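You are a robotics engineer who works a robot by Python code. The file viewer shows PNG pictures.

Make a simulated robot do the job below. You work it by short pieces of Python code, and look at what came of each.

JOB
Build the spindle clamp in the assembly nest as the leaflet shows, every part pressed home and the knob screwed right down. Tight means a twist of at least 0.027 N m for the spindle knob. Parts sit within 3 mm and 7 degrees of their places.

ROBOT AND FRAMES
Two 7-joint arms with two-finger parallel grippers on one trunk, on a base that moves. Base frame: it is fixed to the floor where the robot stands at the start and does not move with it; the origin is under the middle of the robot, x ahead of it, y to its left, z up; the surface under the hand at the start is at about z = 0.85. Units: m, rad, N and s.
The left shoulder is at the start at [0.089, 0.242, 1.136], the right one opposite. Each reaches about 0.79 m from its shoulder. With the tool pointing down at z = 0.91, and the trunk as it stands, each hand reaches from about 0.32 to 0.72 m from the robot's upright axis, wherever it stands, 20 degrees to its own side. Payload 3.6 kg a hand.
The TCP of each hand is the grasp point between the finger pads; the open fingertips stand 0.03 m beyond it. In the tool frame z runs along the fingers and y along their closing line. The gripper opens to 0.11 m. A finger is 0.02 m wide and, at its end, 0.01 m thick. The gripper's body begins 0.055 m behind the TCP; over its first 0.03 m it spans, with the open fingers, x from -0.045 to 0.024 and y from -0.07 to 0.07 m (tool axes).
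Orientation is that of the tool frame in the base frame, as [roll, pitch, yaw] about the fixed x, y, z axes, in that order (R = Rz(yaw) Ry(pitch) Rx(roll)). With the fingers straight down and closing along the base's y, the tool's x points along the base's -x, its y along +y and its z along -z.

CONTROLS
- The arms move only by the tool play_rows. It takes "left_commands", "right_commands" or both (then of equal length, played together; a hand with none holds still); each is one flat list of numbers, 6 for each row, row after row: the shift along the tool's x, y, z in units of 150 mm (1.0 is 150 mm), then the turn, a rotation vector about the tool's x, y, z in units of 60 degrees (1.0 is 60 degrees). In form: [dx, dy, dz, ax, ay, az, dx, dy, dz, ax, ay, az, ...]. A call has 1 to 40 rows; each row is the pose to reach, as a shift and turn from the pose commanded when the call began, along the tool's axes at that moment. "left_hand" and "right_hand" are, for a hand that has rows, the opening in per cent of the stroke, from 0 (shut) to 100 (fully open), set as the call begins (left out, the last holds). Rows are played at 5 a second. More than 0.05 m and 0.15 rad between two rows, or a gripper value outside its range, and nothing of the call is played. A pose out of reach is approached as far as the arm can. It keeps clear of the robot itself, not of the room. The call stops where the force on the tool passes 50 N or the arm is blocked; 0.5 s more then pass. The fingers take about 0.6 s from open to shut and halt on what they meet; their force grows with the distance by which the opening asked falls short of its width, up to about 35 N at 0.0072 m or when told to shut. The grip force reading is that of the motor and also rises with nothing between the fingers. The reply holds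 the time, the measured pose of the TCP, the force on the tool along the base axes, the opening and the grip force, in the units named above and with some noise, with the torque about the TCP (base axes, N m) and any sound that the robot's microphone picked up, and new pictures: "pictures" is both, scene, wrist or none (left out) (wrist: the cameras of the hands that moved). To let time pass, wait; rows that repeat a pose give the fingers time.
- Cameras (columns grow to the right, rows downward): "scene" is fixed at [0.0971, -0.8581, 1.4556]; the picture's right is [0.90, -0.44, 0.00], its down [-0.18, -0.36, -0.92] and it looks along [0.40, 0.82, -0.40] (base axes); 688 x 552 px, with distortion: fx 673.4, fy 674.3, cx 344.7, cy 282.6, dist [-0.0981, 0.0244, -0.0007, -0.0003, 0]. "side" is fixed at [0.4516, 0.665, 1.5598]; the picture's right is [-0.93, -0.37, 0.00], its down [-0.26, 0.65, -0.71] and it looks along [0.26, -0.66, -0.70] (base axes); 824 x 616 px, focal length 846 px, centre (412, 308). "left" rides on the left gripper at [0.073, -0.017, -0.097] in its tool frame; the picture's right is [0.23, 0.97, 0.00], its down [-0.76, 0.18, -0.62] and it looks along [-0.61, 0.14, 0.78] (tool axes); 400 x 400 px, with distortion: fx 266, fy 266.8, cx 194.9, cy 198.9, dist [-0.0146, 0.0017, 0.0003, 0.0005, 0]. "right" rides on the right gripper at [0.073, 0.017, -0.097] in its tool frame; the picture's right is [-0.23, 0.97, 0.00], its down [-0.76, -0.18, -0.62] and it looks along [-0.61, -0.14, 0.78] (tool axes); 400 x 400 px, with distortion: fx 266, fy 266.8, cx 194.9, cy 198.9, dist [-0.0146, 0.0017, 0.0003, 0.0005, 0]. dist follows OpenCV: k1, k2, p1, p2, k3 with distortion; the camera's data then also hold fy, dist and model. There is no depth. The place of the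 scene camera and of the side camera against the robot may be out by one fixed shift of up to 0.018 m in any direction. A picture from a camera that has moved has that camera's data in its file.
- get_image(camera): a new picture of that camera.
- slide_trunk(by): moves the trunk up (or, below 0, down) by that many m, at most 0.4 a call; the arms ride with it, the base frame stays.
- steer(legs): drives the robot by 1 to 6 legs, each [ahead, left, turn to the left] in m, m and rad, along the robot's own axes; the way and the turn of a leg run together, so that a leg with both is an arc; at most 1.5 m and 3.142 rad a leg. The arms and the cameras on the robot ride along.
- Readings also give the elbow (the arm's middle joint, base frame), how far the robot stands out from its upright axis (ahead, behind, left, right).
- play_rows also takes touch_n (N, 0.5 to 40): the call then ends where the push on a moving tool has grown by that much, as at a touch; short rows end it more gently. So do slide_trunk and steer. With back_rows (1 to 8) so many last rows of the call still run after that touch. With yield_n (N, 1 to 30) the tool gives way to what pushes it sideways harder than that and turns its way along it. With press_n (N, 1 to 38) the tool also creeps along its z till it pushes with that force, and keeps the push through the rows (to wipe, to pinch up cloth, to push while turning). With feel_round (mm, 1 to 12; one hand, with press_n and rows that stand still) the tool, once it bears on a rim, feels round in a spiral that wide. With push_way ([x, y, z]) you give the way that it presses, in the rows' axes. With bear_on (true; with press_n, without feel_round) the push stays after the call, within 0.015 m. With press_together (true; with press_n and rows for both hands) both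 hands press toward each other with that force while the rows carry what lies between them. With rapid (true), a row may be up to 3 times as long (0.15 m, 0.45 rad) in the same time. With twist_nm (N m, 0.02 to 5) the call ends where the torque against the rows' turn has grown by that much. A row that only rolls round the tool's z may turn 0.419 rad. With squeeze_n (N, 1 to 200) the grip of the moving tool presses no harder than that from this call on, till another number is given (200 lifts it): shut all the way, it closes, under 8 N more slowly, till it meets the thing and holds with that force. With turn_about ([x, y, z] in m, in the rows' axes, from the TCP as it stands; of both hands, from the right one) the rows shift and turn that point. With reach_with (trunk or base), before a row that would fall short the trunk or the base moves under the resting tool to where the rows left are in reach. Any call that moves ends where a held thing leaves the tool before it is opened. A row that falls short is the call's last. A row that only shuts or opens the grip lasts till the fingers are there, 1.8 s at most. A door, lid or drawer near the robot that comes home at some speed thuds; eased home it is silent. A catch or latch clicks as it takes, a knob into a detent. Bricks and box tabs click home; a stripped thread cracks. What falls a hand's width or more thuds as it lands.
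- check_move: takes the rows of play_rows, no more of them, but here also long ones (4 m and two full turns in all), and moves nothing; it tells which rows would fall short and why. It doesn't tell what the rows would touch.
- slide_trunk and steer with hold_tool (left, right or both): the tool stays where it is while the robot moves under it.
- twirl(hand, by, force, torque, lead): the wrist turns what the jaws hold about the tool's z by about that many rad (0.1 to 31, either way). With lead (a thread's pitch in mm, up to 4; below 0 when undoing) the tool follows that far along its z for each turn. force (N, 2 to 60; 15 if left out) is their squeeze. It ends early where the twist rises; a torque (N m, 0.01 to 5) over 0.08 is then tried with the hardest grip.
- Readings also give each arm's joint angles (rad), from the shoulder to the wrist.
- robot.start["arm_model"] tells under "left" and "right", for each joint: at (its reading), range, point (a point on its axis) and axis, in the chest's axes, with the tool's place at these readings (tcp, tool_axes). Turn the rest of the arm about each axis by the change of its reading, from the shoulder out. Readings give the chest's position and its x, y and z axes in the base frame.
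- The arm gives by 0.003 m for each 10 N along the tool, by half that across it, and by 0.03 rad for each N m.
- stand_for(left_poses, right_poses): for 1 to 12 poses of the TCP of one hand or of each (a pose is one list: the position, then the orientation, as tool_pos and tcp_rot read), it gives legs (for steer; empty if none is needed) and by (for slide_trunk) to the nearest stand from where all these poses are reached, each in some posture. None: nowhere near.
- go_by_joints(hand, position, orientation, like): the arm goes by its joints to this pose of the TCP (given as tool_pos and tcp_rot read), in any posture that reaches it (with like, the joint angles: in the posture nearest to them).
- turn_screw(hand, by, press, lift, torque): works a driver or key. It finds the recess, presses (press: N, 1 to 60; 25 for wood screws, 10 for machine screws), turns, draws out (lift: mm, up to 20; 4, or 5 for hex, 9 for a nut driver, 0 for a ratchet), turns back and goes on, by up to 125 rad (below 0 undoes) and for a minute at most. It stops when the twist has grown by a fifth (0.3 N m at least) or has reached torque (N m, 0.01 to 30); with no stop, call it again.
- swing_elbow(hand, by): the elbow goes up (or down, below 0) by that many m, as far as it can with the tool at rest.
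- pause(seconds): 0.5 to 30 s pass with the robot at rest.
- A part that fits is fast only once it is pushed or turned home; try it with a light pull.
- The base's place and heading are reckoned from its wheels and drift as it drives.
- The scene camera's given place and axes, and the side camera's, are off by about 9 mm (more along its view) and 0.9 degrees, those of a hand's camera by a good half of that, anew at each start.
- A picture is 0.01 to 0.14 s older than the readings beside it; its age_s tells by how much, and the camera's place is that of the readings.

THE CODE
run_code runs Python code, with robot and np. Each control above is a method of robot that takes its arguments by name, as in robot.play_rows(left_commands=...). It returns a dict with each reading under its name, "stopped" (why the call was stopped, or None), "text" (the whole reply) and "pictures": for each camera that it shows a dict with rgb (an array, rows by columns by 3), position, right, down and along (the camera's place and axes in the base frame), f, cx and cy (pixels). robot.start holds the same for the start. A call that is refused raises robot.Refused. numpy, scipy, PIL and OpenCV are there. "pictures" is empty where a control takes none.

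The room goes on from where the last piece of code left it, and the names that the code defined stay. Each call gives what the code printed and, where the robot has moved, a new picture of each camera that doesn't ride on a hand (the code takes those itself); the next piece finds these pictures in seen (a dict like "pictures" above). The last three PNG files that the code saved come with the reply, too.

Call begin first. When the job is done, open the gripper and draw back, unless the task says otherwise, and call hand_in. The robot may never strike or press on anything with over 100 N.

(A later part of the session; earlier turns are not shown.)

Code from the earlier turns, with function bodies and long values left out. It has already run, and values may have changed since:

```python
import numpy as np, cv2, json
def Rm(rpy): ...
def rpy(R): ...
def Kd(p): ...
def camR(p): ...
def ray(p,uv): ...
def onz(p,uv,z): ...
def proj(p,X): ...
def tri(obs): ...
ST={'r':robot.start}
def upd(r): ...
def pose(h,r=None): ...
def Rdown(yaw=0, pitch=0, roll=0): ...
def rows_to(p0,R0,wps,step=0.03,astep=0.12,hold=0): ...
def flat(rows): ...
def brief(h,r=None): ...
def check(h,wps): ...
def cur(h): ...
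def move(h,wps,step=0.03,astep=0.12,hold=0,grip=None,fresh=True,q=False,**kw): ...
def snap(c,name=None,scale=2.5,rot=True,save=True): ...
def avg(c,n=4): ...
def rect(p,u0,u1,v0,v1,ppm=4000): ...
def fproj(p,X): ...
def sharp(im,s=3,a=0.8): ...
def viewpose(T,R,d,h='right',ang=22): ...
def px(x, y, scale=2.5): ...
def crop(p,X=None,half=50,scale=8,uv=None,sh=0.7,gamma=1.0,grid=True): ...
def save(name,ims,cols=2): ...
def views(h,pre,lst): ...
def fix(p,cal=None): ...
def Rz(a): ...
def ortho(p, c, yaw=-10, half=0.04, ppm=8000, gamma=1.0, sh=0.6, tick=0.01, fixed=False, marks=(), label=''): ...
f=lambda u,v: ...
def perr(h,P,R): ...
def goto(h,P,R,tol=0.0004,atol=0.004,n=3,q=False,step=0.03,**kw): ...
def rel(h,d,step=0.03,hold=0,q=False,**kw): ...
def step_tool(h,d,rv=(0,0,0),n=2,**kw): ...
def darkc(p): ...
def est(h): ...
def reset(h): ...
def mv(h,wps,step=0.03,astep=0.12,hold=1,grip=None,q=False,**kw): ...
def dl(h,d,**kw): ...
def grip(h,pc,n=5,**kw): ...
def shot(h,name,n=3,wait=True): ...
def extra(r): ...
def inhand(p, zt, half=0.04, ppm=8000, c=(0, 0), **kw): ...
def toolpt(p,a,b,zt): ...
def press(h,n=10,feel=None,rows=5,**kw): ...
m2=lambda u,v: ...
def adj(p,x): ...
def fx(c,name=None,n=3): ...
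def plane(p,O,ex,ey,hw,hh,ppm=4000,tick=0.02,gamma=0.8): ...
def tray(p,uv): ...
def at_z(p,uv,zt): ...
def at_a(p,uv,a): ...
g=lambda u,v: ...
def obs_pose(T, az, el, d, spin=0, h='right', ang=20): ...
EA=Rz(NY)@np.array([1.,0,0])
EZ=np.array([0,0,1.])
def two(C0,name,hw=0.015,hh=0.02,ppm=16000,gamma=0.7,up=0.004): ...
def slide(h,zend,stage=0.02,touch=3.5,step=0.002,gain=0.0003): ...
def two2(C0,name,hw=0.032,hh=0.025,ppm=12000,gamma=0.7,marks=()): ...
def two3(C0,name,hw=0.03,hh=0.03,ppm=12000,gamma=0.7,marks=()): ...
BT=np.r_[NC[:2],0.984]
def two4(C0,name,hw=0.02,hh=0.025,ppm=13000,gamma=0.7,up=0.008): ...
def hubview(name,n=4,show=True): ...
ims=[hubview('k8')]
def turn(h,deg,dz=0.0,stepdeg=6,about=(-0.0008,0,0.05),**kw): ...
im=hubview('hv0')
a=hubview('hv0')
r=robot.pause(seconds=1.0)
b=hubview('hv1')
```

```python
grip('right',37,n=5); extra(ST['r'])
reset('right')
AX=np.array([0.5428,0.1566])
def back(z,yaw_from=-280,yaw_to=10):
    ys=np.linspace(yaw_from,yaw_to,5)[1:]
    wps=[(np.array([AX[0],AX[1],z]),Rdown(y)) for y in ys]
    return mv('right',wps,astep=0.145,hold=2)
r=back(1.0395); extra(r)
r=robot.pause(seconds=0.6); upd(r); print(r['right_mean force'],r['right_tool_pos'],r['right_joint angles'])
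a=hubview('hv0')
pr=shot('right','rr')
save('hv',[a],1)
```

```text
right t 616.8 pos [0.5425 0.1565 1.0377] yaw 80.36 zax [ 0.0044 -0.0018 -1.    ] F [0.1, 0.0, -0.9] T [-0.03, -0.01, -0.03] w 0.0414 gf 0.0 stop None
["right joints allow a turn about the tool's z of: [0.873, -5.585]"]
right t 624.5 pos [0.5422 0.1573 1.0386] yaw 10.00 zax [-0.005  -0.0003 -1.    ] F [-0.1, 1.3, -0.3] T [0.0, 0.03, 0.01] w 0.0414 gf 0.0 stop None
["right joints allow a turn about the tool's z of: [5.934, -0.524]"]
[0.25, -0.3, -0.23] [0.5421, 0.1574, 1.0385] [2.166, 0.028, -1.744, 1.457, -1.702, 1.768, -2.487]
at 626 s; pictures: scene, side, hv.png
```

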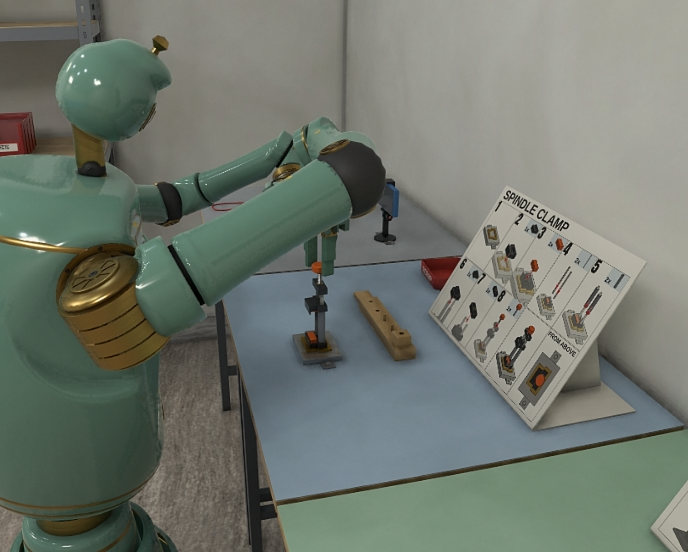

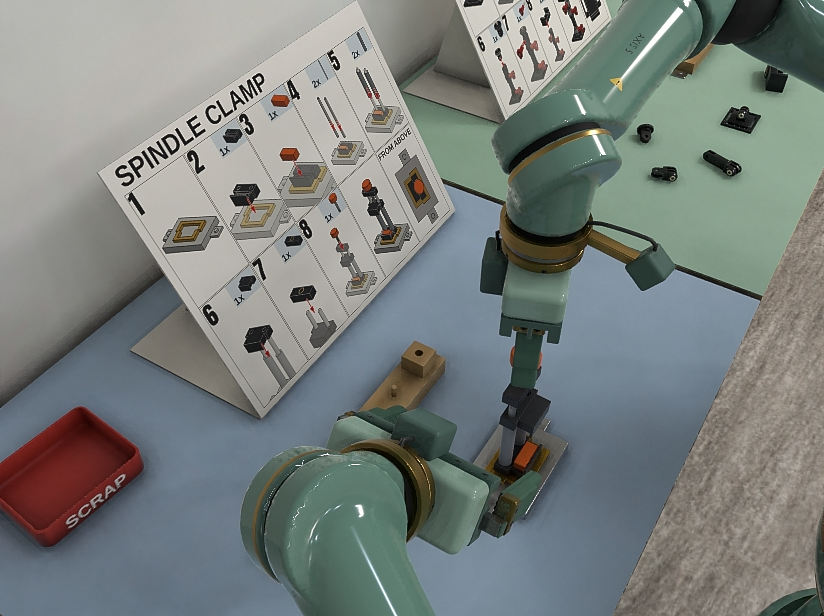

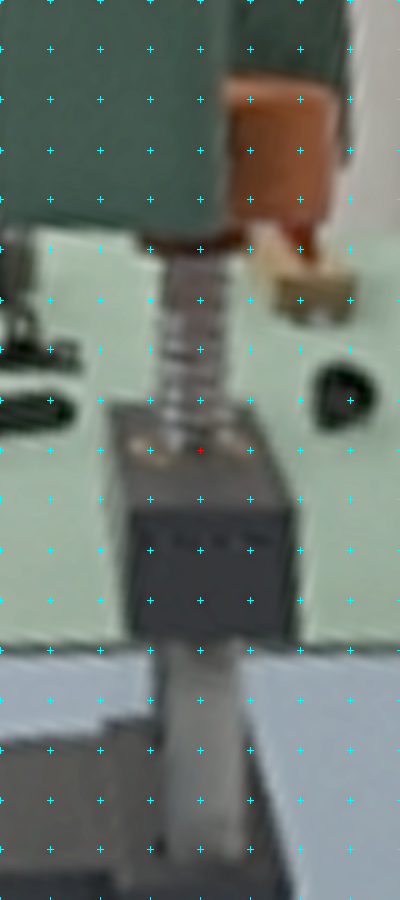

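```python
r=grip('right',0,n=7,squeeze_n=8); extra(r)
r=robot.pause(seconds=1.0); upd(r); print(r['right_mean force'],r['right_tool_pos'],r['right_grip_width'],r['right_gripper_force'])
a=hubview('hv0')
pr=shot('right','rr')
save('hv',[a],1)
```

```text
right t 628.9 pos [0.5428 0.1569 1.0391] yaw 9.89 zax [-0.0028  0.0042 -1.    ] F [0.0, -1.4, 0.3] T [-0.02, -0.01, 0.04] w 0.0269 gf 8.7 stop None
["right joints allow a turn about the tool's z of: [5.934, -0.524]"]
[0.33, -0.88, -0.08] [0.5428, 0.1569, 1.0391] 0.0269 7.8
at 631 s; pictures: scene, side, hv.png
```

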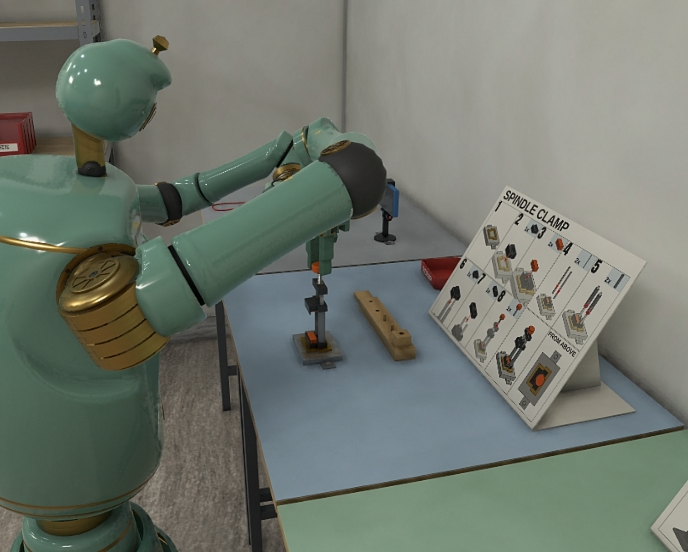

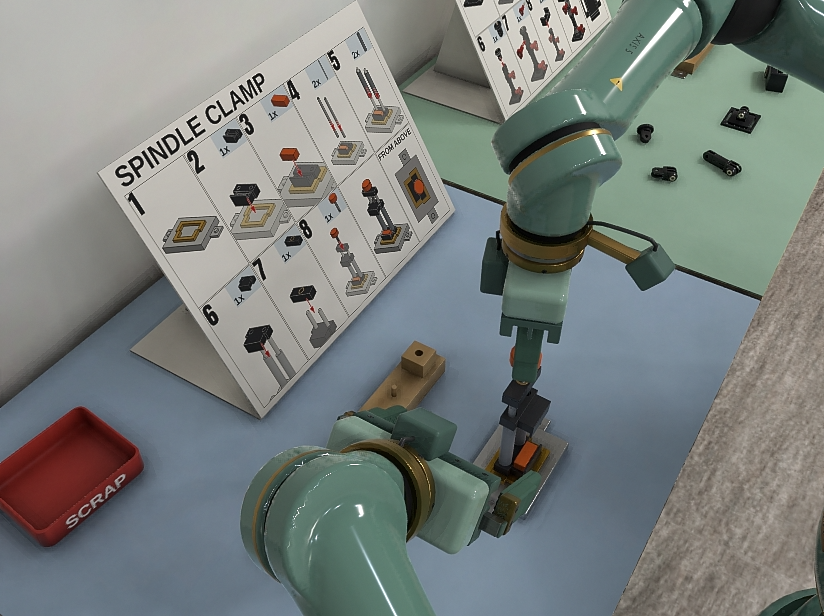

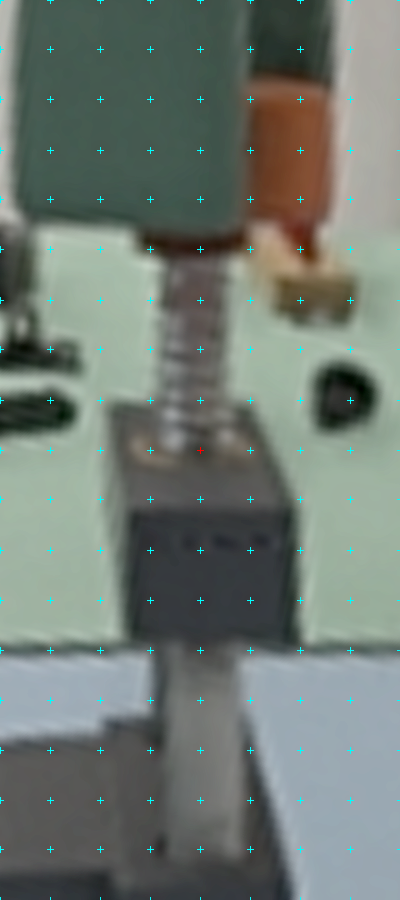

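```python
def fm(h='right',s=0.8):
    r=upd(robot.pause(seconds=s)); print('  mean F',r[h+'_mean force'],'pos',r[h+'_tool_pos'],'T',r[h+'_torque']); return np.array(r[h+'_mean force'])
r=grip('right',0,n=3,squeeze_n=15)
r=turn('right',110,dz=0.0012,stepdeg=7,about=(0,0,0.05),press_n=3,twist_nm=0.12)
F=fm(); a=hubview('hv0')
if np.hypot(F[0],F[1])<4 and not r['stopped']:
    r=turn('right',180,dz=0.002,stepdeg=7,about=(0,0,0.05),press_n=3,twist_nm=0.12)
    F=fm()
b=hubview('hv1')
save('hv',[a,b],2)
```

```text
right t 631.6 pos [0.5429 0.1565 1.0391] yaw 9.89 zax [-0.008   0.0053 -1.    ] F [-0.3, 0.1, 0.4] T [0.01, 0.03, -0.03] w 0.0263 gf 13.7 stop None
right t 635.3 pos [0.5439 0.1575 1.0364] yaw -100.47 zax [-0.001   0.0032 -1.    ] F [1.0, 0.4, 1.0] T [0.04, -0.18, 0.03] w 0.0263 gf 13.5 stop None
["right joints allow a turn about the tool's z of: [4.014, -2.443]"]
  mean F [1.89, 1.39, 1.23] pos [0.5437, 0.1575, 1.0364] T [0.05, -0.19, -0.03]
right t 642.2 pos [0.5418 0.1567 1.034 ] yaw 79.68 zax [ 0.0026 -0.0005 -1.    ] F [1.3, -1.8, 1.7] T [-0.05, -0.08, -0.01] w 0.0263 gf 13.1 stop None
["right joints allow a turn about the tool's z of: [0.524, -5.585]"]
  mean F [1.0, -1.55, 1.66] pos [0.5419, 0.1567, 1.034] T [-0.06, -0.07, -0.01]
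at 644 s; pictures: scene, side, hv.png
```

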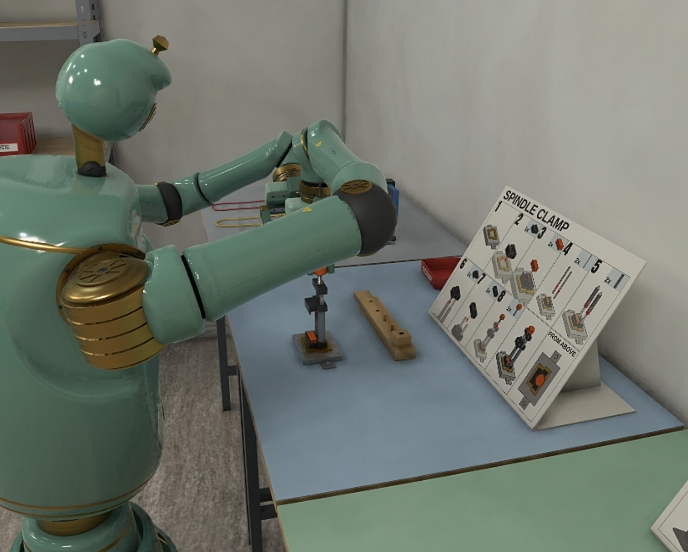

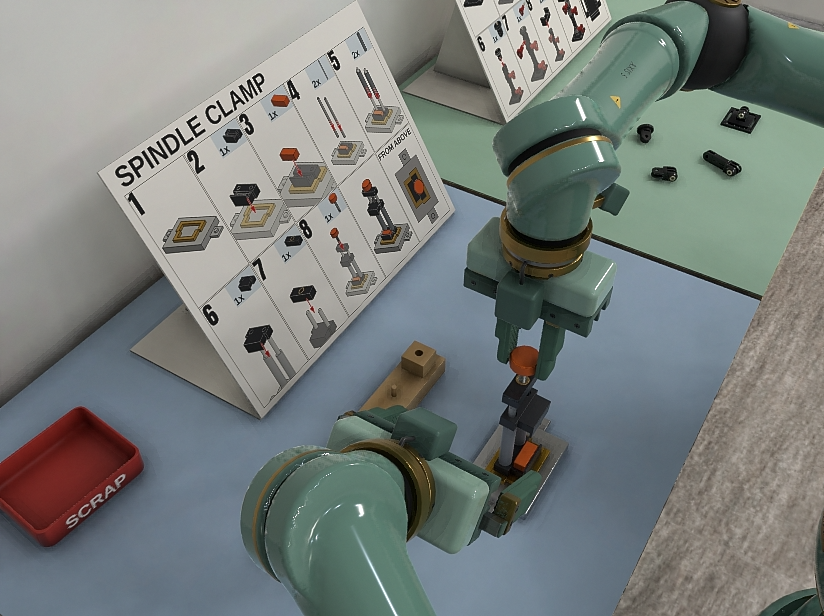

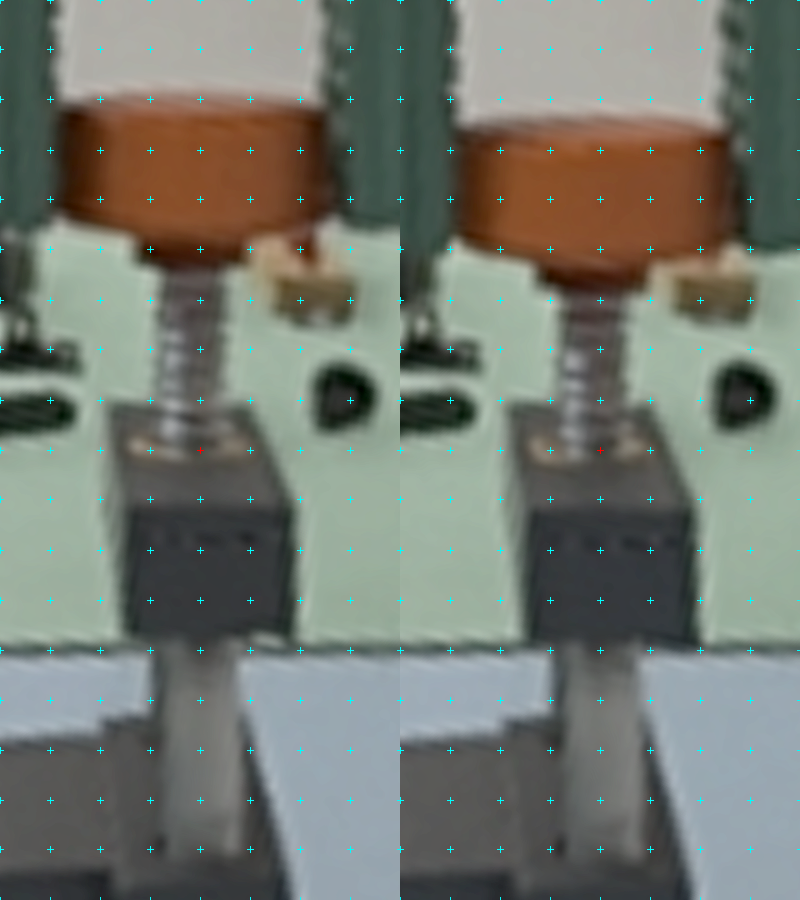

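```python
def stroke(zg,deg1=110,deg2=180,tw=0.1):
    grip('right',37,n=5); reset('right')
    r=back(zg); extra(r)
    r=grip('right',0,n=7,squeeze_n=8)
    F=fm()
    if np.hypot(F[0],F[1])>2.0:
        dl('right',(F[0]*0.00015,F[1]*0.00015,0),hold=3); F=fm()
    r=grip('right',0,n=3,squeeze_n=15)
    ims=[]
    for deg in (deg1,deg2):
        if deg==0: continue
        r=turn('right',deg,dz=0.005*deg/360,stepdeg=7,about=(0,0,0.05),press_n=3,twist_nm=tw)
        F=fm(); ims.append(hubview('hv0'))
        if r['stopped'] or np.hypot(F[0],F[1])>4.5 or 'heard' in r['text']: return ims,False
    return ims,True
ims,ok=stroke(1.0360)
print(ok)
if ok:
    i2,ok=stroke(1.0320); ims+=i2; print(ok)
save('hv',ims,len(ims))
```

```text
right t 644.9 pos [0.5432 0.1568 1.0345] yaw 79.68 zax [ 0.0006 -0.0001 -1.    ] F [1.0, 0.1, 0.1] T [0.05, -0.02, -0.01] w 0.0406 gf 0.0 stop None
right t 652.6 pos [0.5422 0.1557 1.0337] yaw 10.23 zax [-0.0026  0.0032 -1.    ] F [0.0, -0.7, -0.3] T [0.01, -0.01, 0.01] w 0.0406 gf 0.0 stop None
["right joints allow a turn about the tool's z of: [5.585, -0.524]"]
right t 655.2 pos [0.542  0.1559 1.0346] yaw 10.23 zax [-0.0046  0.0028 -1.    ] F [0.3, 0.3, 1.8] T [-0.04, -0.02, 0.03] w 0.027 gf 4.8 stop None
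  mean F [0.6, 0.4, 1.56] pos [0.542, 0.1559, 1.0346] T [-0.01, -0.05, 0.04]
right t 656.7 pos [0.5421 0.1557 1.0346] yaw 10.23 zax [-0.0046  0.0028 -1.    ] F [0.9, 1.0, 1.6] T [0.03, -0.03, 0.01] w 0.0265 gf 12.4 stop None
right t 660.4 pos [0.543  0.1582 1.0334] yaw -100.24 zax [ 0.0008  0.008  -1.    ] F [3.2, 3.5, 3.3] T [0.12, -0.11, 0.04] w 0.0265 gf 12.6 stop None
["right joints allow a turn about the tool's z of: [3.665, -2.443]"]
  mean F [2.84, 3.36, 3.48] pos [0.543, 0.1582, 1.0334] T [0.12, -0.1, -0.01]
right t 667.3 pos [0.5429 0.155  1.0301] yaw 79.85 zax [-0.0034  0.0016 -1.    ] F [0.4, -0.8, 4.1] T [-0.05, -0.09, -0.01] w 0.0265 gf 12.8 stop None
["right joints allow a turn about the tool's z of: [0.873, -5.585]"]
  mean F [1.59, -1.84, 3.8] pos [0.5429, 0.155, 1.0301] T [-0.06, -0.12, 0.02]
True
right t 670.5 pos [0.5431 0.1548 1.0301] yaw 79.85 zax [-0.0024  0.0014 -1.    ] F [0.6, 0.4, -0.7] T [0.01, -0.01, 0.01] w 0.0407 gf 0.1 stop None
right t 678.6 pos [0.5421 0.1563 1.03  ] yaw 10.12 zax [-0.0005  0.0026 -1.    ] F [0.0, 0.1, -0.1] T [0.08, 0.01, 0.01] w 0.0407 gf 0.1 stop None
["right joints allow a turn about the tool's z of: [5.934, -0.524]"]
right t 681.2 pos [0.5423 0.156  1.0299] yaw 10.06 zax [-0.0021  0.0002 -1.    ] F [0.8, -2.3, 1.0] T [0.0, -0.02, 0.04] w 0.0269 gf 9.4 stop None
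  mean F [1.06, -2.4, 1.67] pos [0.5423, 0.156, 1.0299] T [-0.04, 0.01, 0.02]
right t 682.9 pos [0.5423 0.156  1.0299] yaw 10.06 zax [-0.0021  0.0002 -1.    ] F [1.3, -3.3, 2.3] T [-0.03, -0.03, 0.04] w 0.0269 gf 9.3 stop None
  mean F [0.85, -2.46, 1.58] pos [0.5423, 0.156, 1.0299] T [-0.01, -0.04, -0.01]
right t 684.4 pos [0.5423 0.156  1.0299] yaw 10.06 zax [-0.0021  0.0002 -1.    ] F [1.0, -1.7, 2.3] T [0.0, -0.01, 0.01] w 0.0268 gf 13.4 stop None
right t 688.1 pos [0.5417 0.1561 1.03  ] yaw -99.84 zax [ 0.0049  0.0012 -1.    ] F [3.6, 0.3, 2.0] T [-0.01, -0.19, -0.04] w 0.0268 gf 13.0 stop None
["right joints allow a turn about the tool's z of: [4.014, -2.443]"]
  mean F [3.86, -0.36, 1.4] pos [0.5417, 0.1561, 1.03] T [-0.01, -0.12, 0.03]
right t 695.1 pos [0.5418 0.1578 1.0283] yaw 79.68 zax [ 0.0044 -0.0069 -1.    ] F [2.1, -3.6, 0.7] T [-0.08, -0.09, -0.01] w 0.0268 gf 13.6 stop None
["right joints allow a turn about the tool's z of: [0.873, -5.585]"]
  mean F [3.08, -2.93, 1.58] pos [0.5418, 0.1575, 1.0283] T [-0.14, -0.12, 0.01]
True
at 696 s; pictures: scene, side, hv.png
```

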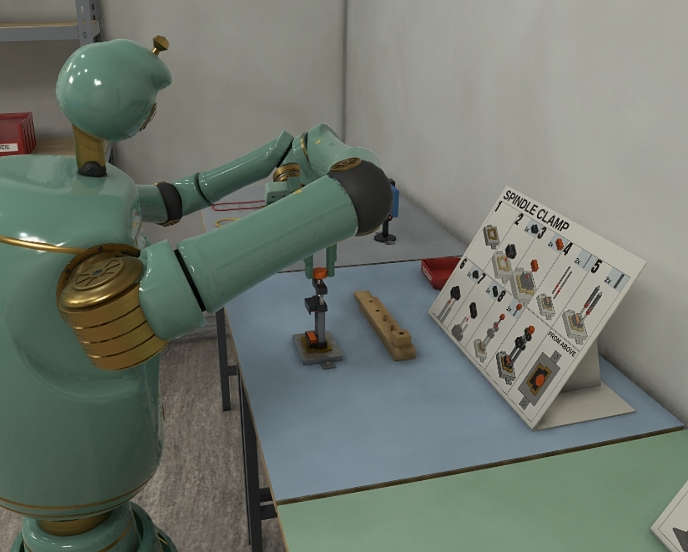

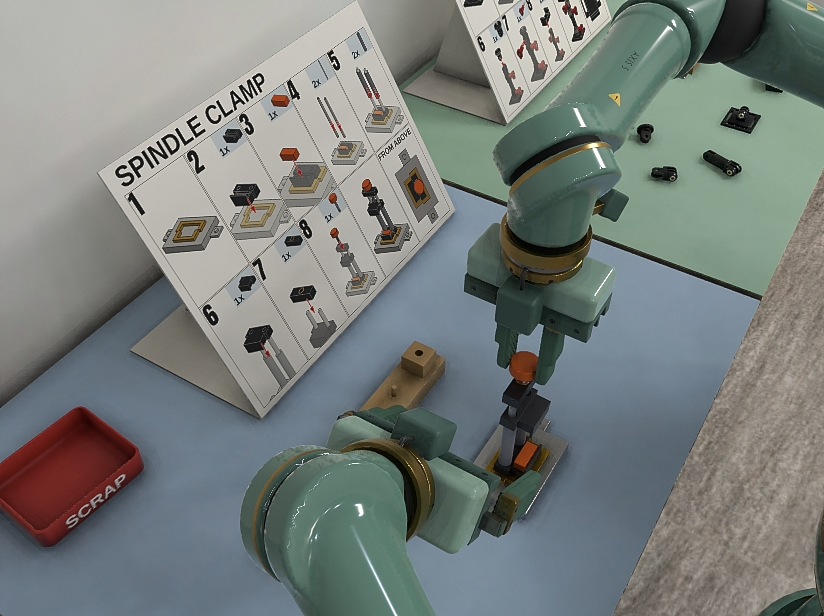

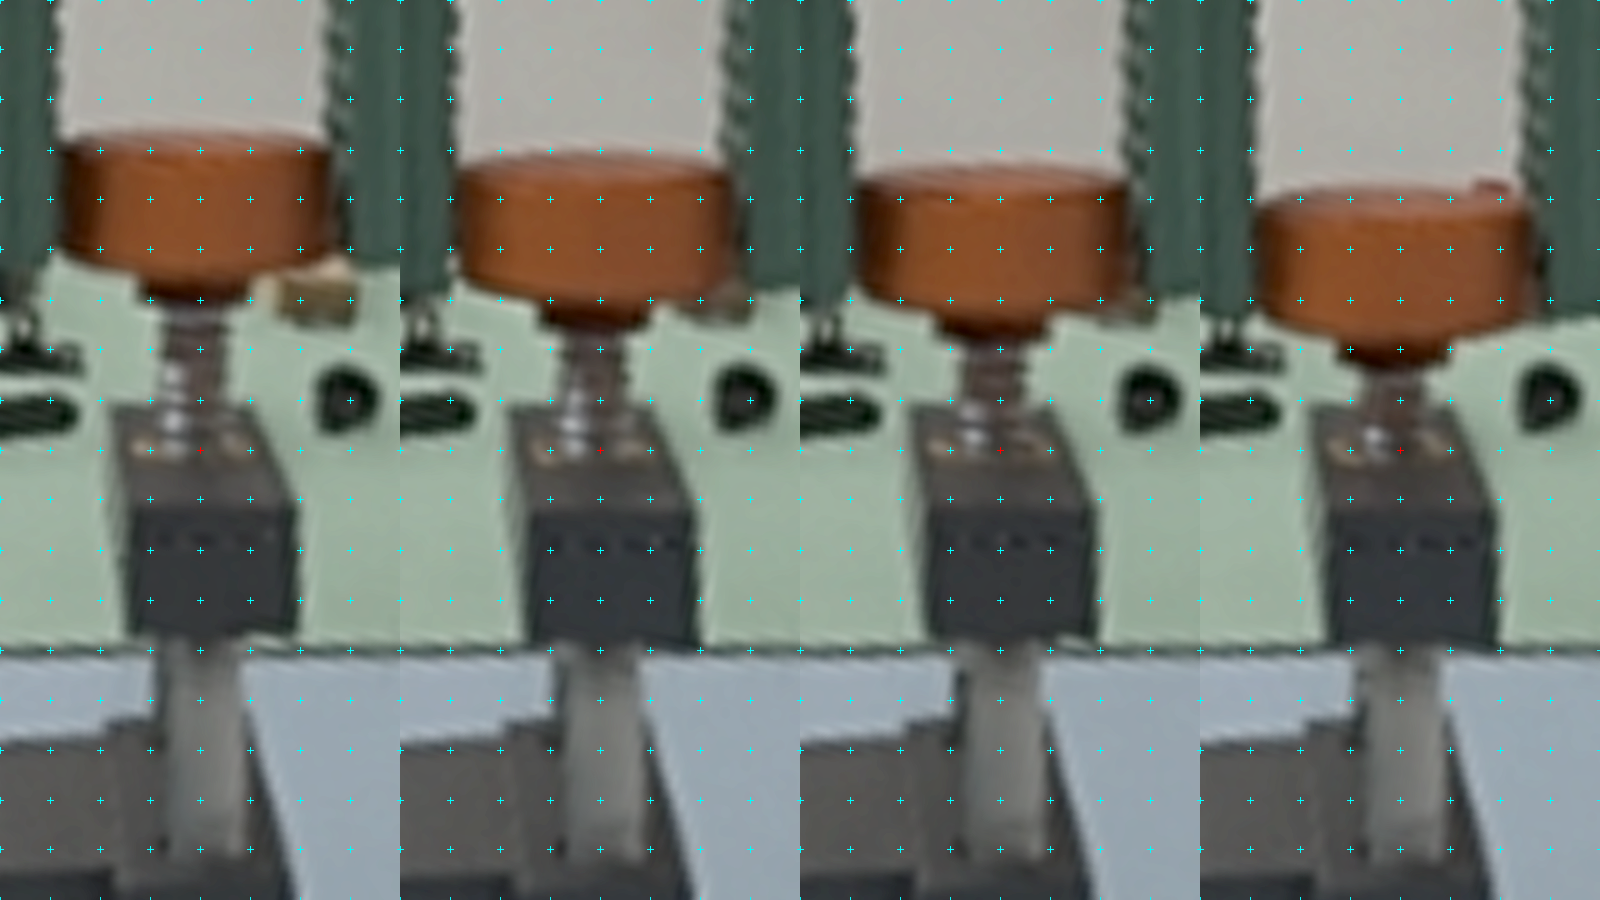

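```python
AX=np.array([0.5434,0.1566])
ims,ok=stroke(1.0290,tw=0.08)
print(ok)
save('hv',ims,len(ims))
r=robot.get_image(camera='left'); print(r.keys()); print(r['text'][:600])
```

```text
right t 698.6 pos [0.5417 0.1575 1.0282] yaw 79.50 zax [ 0.0014 -0.0013 -1.    ] F [0.4, 0.3, -0.1] T [-0.02, 0.01, 0.0] w 0.0406 gf 0.0 stop None
right t 706.4 pos [0.5434 0.1569 1.0275] yaw 10.75 zax [ 0.0003 -0.0016 -1.    ] F [-0.2, 0.2, -0.3] T [0.0, 0.0, 0.02] w 0.0406 gf 0.2 stop None
["right joints allow a turn about the tool's z of: [5.934, -0.524]"]
right t 709.0 pos [0.5433 0.1571 1.0276] yaw 10.81 zax [-0.0018  0.0043 -1.    ] F [-0.6, 1.7, 2.3] T [0.08, -0.01, 0.0] w 0.0272 gf 4.8 stop None
  mean F [-0.52, 1.22, 1.84] pos [0.5433, 0.1571, 1.0276] T [0.07, 0.02, 0.0]
right t 710.5 pos [0.5435 0.1572 1.0276] yaw 10.80 zax [-0.0038  0.0039 -1.    ] F [-0.9, 0.7, 2.2] T [0.06, 0.03, -0.02] w 0.0266 gf 12.4 stop None
right t 714.2 pos [0.543  0.1564 1.0264] yaw -99.61 zax [-0.0035  0.0006 -1.    ] F [0.2, 0.6, 3.0] T [0.01, -0.06, 0.0] w 0.0266 gf 12.0 stop None
["right joints allow a turn about the tool's z of: [3.491, -2.443]"]
  mean F [-0.65, 0.54, 3.74] pos [0.543, 0.1564, 1.0263] T [-0.02, 0.03, -0.01]
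right t 721.1 pos [0.5434 0.1566 1.0256] yaw 80.42 zax [-0.0029  0.0045 -1.    ] F [-0.1, 0.9, 4.3] T [0.01, -0.05, 0.01] w 0.0266 gf 12.1 stop None
["right joints allow a turn about the tool's z of: [0.349, -5.585]"]
  mean F [-0.12, 0.93, 4.02] pos [0.5434, 0.1566, 1.0256] T [0.0, -0.03, 0.0]
True
dict_keys(['stopped', 'text', 'taken', 'pictures'])
taken
at 722 s; pictures: scene, side, hv.png
```

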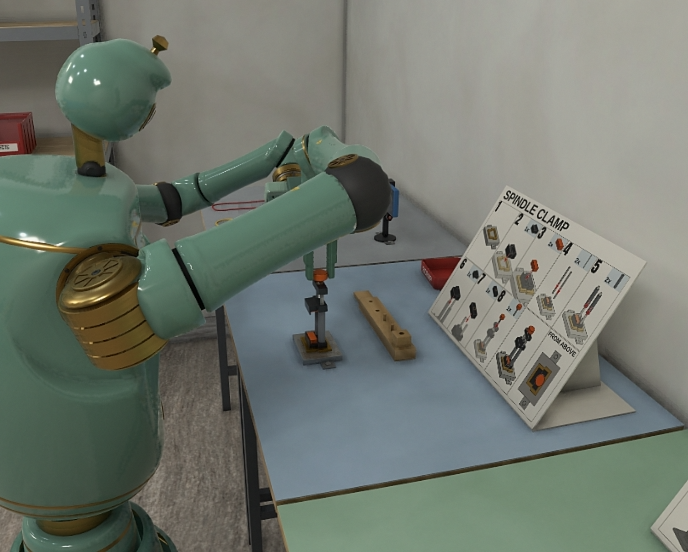

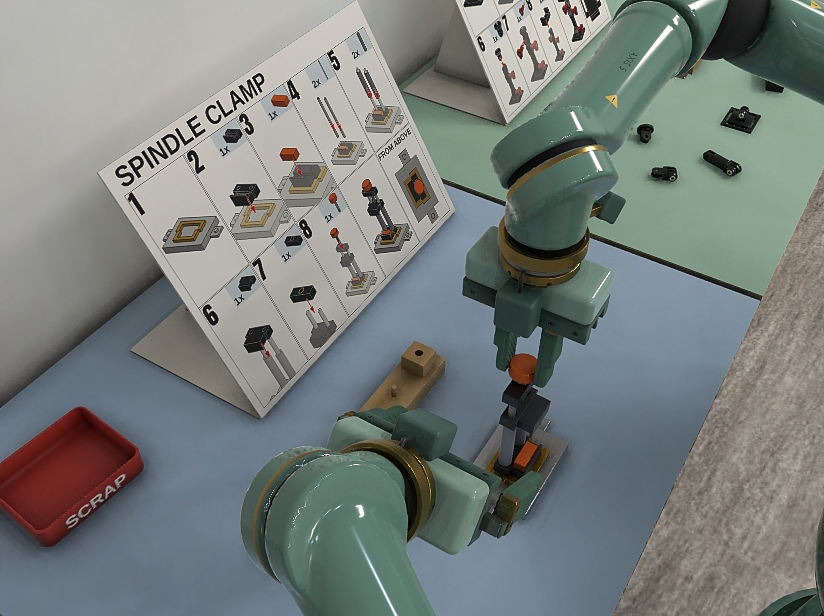

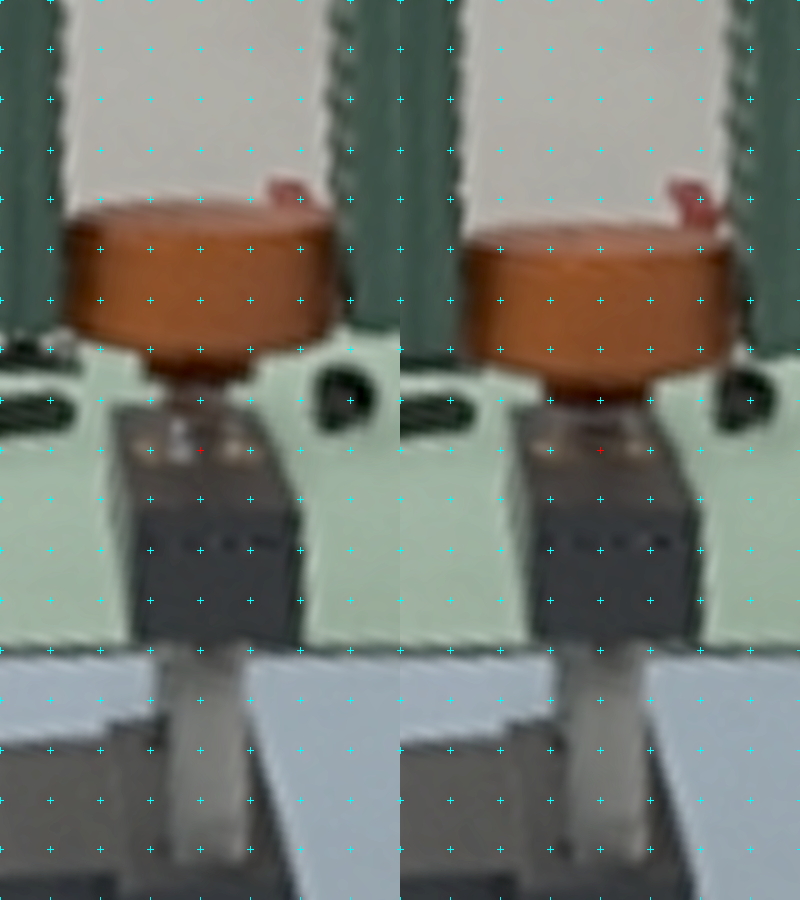

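```python
def tq(n=16,h='right'):
    T=[];F=[]
    for i in range(n):
        r=upd(robot.pause(seconds=0.5));T.append(r[h+'_torque']);F.append(r[h+'_mean force'])
        if 'heard' in r['text']: extra(r)
    T=np.array(T);F=np.array(F)
    print('  T mean',T.mean(0).round(4),'+-',(T.std(0)/np.sqrt(n)).round(4),'Tz first/second half',T[:n//2,2].mean().round(4),T[n//2:,2].mean().round(4),'F',F.mean(0).round(2));return T.mean(0)
grip('right',37,n=5); reset('right')
r=back(1.0258); extra(r)
T0=tq(20)
r=grip('right',0,n=8,squeeze_n=5); F=fm()
r=turn('right',110,dz=0.0046*110/360,stepdeg=3,about=(0,0,0.05),press_n=2,twist_nm=0.04)
tq(10)
a=hubview('hv0'); save('hv',[a],1)
```

```text
right t 724.1 pos [0.5435 0.1568 1.0256] yaw 80.19 zax [-0.0034  0.0016 -1.    ] F [0.0, 0.4, 0.5] T [0.01, 0.04, -0.01] w 0.0407 gf 0.0 stop None
right t 732.2 pos [0.543  0.1565 1.0251] yaw 10.46 zax [ 0.0044  0.0035 -1.    ] F [-1.3, 0.8, 0.5] T [0.0, -0.03, -0.01] w 0.0407 gf 0.1 stop None
["right joints allow a turn about the tool's z of: [5.411, -0.524]"]
  T mean [ 0.004  -0.003  -0.0045] +- [0.0036 0.0039 0.004 ] Tz first/second half -0.006 -0.003 F [-0.01 -0.04 -0.02]
right t 745.1 pos [0.5419 0.1562 1.0248] yaw 10.35 zax [-0.0012  0.0065 -1.    ] F [-0.7, 2.1, 1.7] T [0.07, 0.0, 0.0] w 0.0268 gf 7.2 stop None
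  mean F [-0.26, 2.25, 1.45] pos [0.5419, 0.1562, 1.0248] T [0.06, 0.01, 0.0]
right t 753.7 pos [0.544  0.1556 1.0211] yaw -99.44 zax [ 0.0002  0.005  -1.    ] F [0.9, 3.1, 1.2] T [0.07, 0.0, 0.0] w 0.0269 gf 7.6 stop None
["right joints allow a turn about the tool's z of: [3.491, -2.443]"]
  T mean [ 0.076 -0.008  0.002] +- [0.0053 0.0082 0.008 ] Tz first/second half -0.002 0.006 F [0.13 2.42 1.55]
at 759 s; pictures: scene, side, hv.png
```

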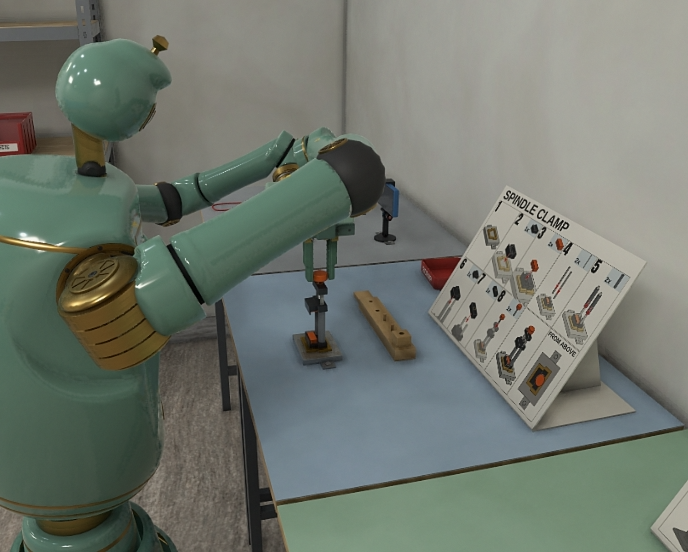

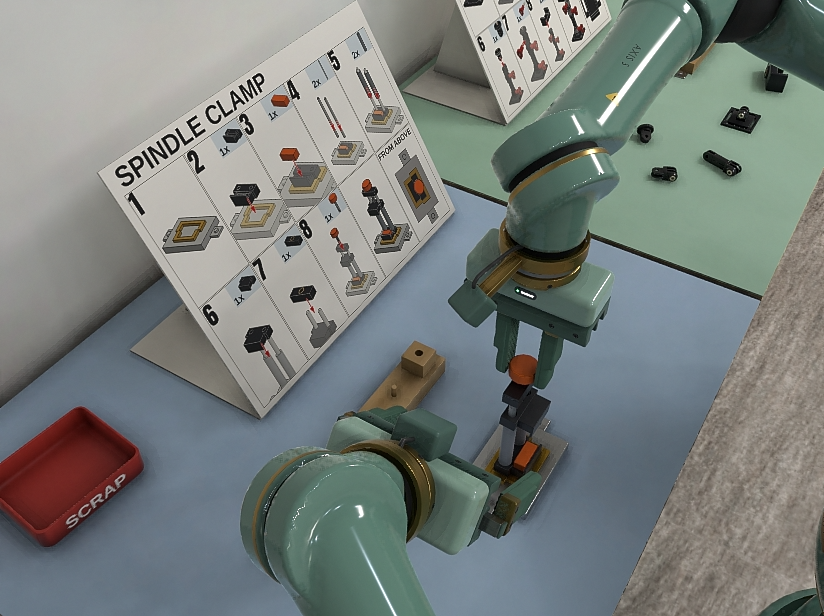

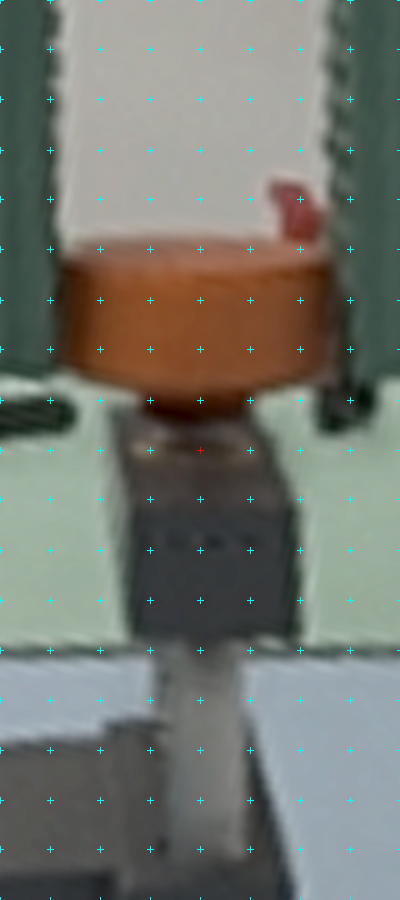

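```python
ims=[]
for deg in (90,90):
    r=turn('right',deg,dz=0.0046*deg/360,stepdeg=3,about=(0,0,0.05),press_n=2,twist_nm=0.04)
    tq(10); ims.append(hubview('hv0'))
    if r['stopped'] or 'heard' in r['text']: break
save('hv',ims,len(ims))
```

```text
right t 765.7 pos [0.5432 0.1567 1.0206] yaw 170.54 zax [-0.003   0.0062 -1.    ] F [-0.3, 2.8, 1.2] T [0.08, 0.03, -0.01] w 0.0269 gf 7.3 stop None
["right joints allow a turn about the tool's z of: [1.92, -4.014]"]
  T mean [ 0.078  0.021 -0.005] +- [0.0061 0.0068 0.0068] Tz first/second half -0.006 -0.004 F [-0.5   2.64  1.36]
right t 777.6 pos [0.5443 0.1556 1.0199] yaw 80.76 zax [-0.0026  0.0065 -1.    ] F [-0.7, 1.8, 1.8] T [0.05, -0.01, -0.01] w 0.0269 gf 7.9 stop None
["right joints allow a turn about the tool's z of: [0.349, -5.585]"]
  T mean [ 0.081 -0.02   0.005] +- [0.0052 0.0063 0.0062] Tz first/second half 0.012 -0.002 F [-0.54  2.72  1.78]
at 783 s; pictures: scene, side, hv.png
```

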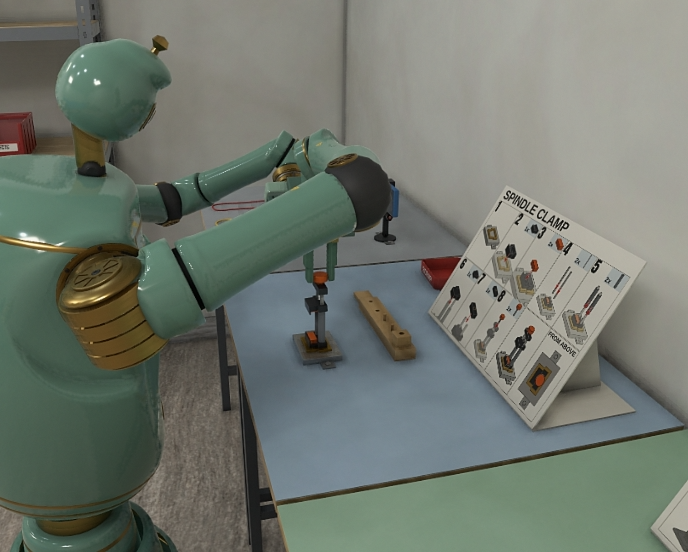

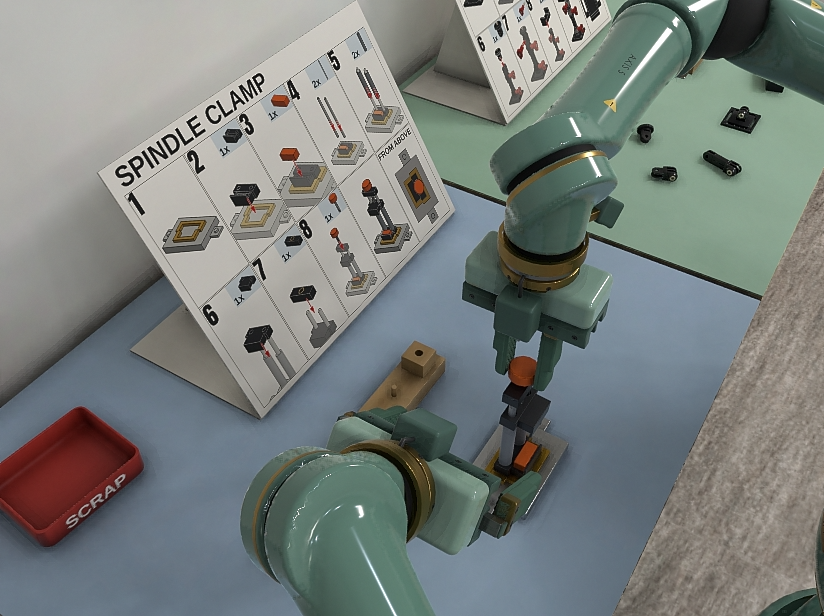

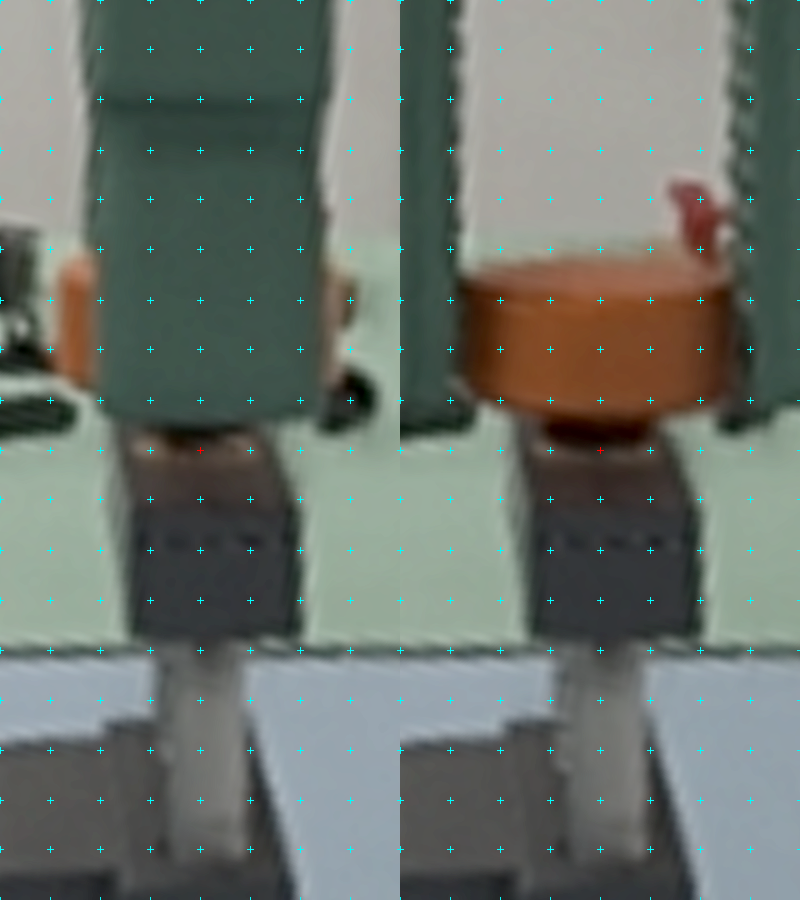

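```python
AX=np.array([0.5434,0.1570])
grip('right',37,n=5); reset('right')
r=back(1.0215,yaw_to=-10); extra(r)
r=grip('right',0,n=8,squeeze_n=5); F=fm()
ims=[]
for deg in (70,):
    r=turn('right',deg,dz=0.0046*deg/360,stepdeg=2,about=(0,0,0.05),press_n=2,twist_nm=0.04)
    tq(12); ims.append(hubview('hv0'))
    if r['stopped'] or 'heard' in r['text']: break
save('hv',ims,len(ims))
```

```text
right t 784.3 pos [0.5433 0.1558 1.0184] yaw 80.65 zax [ 0.0001  0.004  -1.    ] F [0.1, -0.3, -0.7] T [0.01, -0.05, -0.02] w 0.0411 gf 0.1 stop None
right t 792.2 pos [0.5423 0.1577 1.022 ] yaw -9.95 zax [ 0.0037 -0.0023 -1.    ] F [0.1, 0.7, -0.3] T [0.05, -0.01, 0.02] w 0.0411 gf 0.0 stop None
["right joints allow a turn about the tool's z of: [5.061, -0.873]"]
right t 795.6 pos [0.5426 0.1577 1.0218] yaw -10.00 zax [-0.0003 -0.0016 -1.    ] F [-1.8, 0.4, 0.3] T [-0.04, 0.04, 0.01] w 0.0264 gf 6.7 stop None
  mean F [-1.73, -0.42, -0.05] pos [0.5426, 0.1577, 1.0218] T [-0.04, 0.01, 0.01]
right t 805.7 pos [0.5419 0.1566 1.0214] yaw -80.08 zax [ 0.0068 -0.0008 -1.    ] F [0.4, 0.5, 1.0] T [-0.01, 0.01, 0.04] w 0.0264 gf 7.7 stop stopped in row 35 (right hand): the torque grew by the amount asked; the commanded pose is now the measured one
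["right joints allow a turn about the tool's z of: [3.84, -2.094]", 'stopped in row 35 (right hand): the torque grew by the amount asked; the commanded pose is now the measured one']
  T mean [ 0.0242 -0.0133  0.0217] +- [0.0045 0.0057 0.0048] Tz first/second half 0.0117 0.0317 F [1.5  0.99 1.72]
at 812 s; pictures: scene, side, hv.png
```

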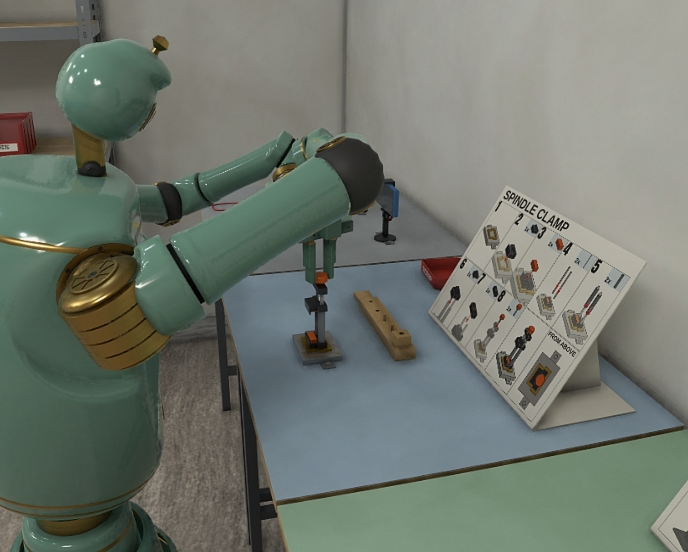

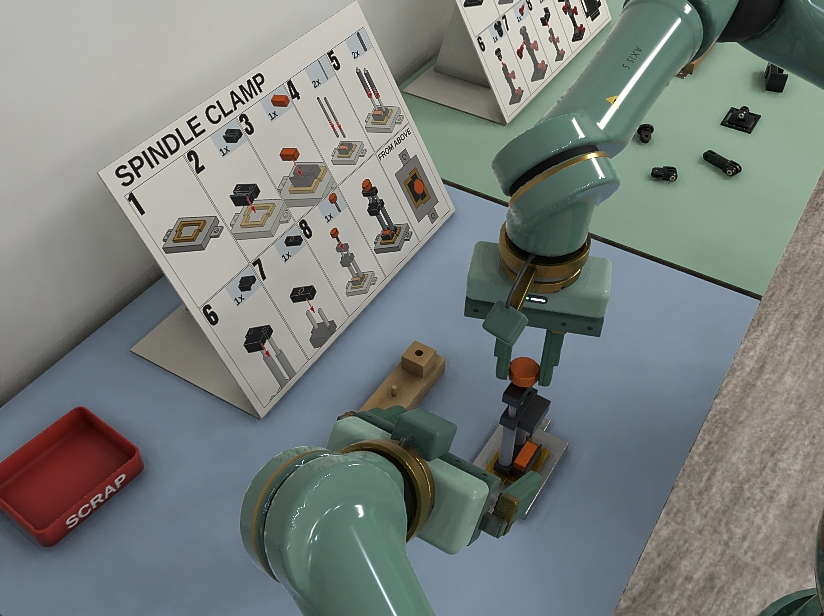

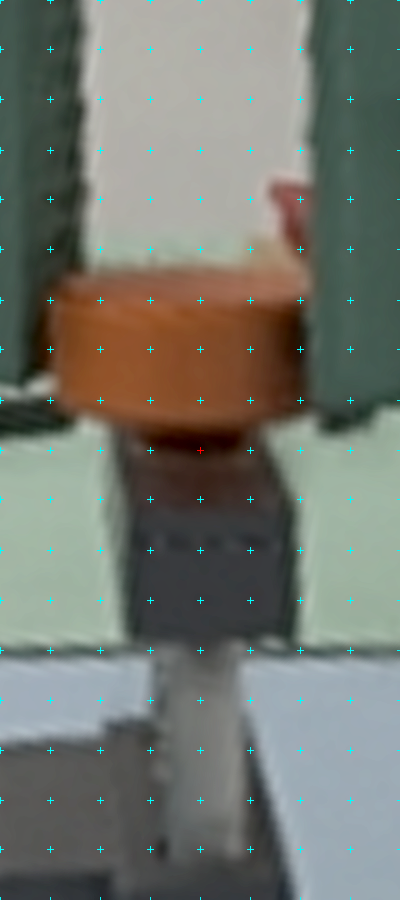

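```python
tq(24)
r=turn('right',2,dz=0.0,stepdeg=0.5,about=(0,0,0.05),press_n=2,twist_nm=0.04)
T=tq(30)
a=hubview('hv0'); save('hv',[a],1)
```

```text
T mean [ 0.0192 -0.0158  0.0171] +- [0.0044 0.0047 0.0045] Tz first/second half 0.0175 0.0167 F [1.48 0.93 1.8 ]
right t 826.4 pos [0.542  0.1568 1.0213] yaw -81.97 zax [ 0.003  -0.0026 -1.    ] F [0.6, -0.7, 2.5] T [0.01, -0.02, 0.06] w 0.0264 gf 7.8 stop None
["right joints allow a turn about the tool's z of: [3.84, -2.094]"]
  T mean [-0.03   -0.03    0.0283] +- [0.0033 0.0037 0.0038] Tz first/second half 0.0347 0.022 F [ 1.05 -0.77  1.83]
at 842 s; pictures: scene, side, hv.png
```

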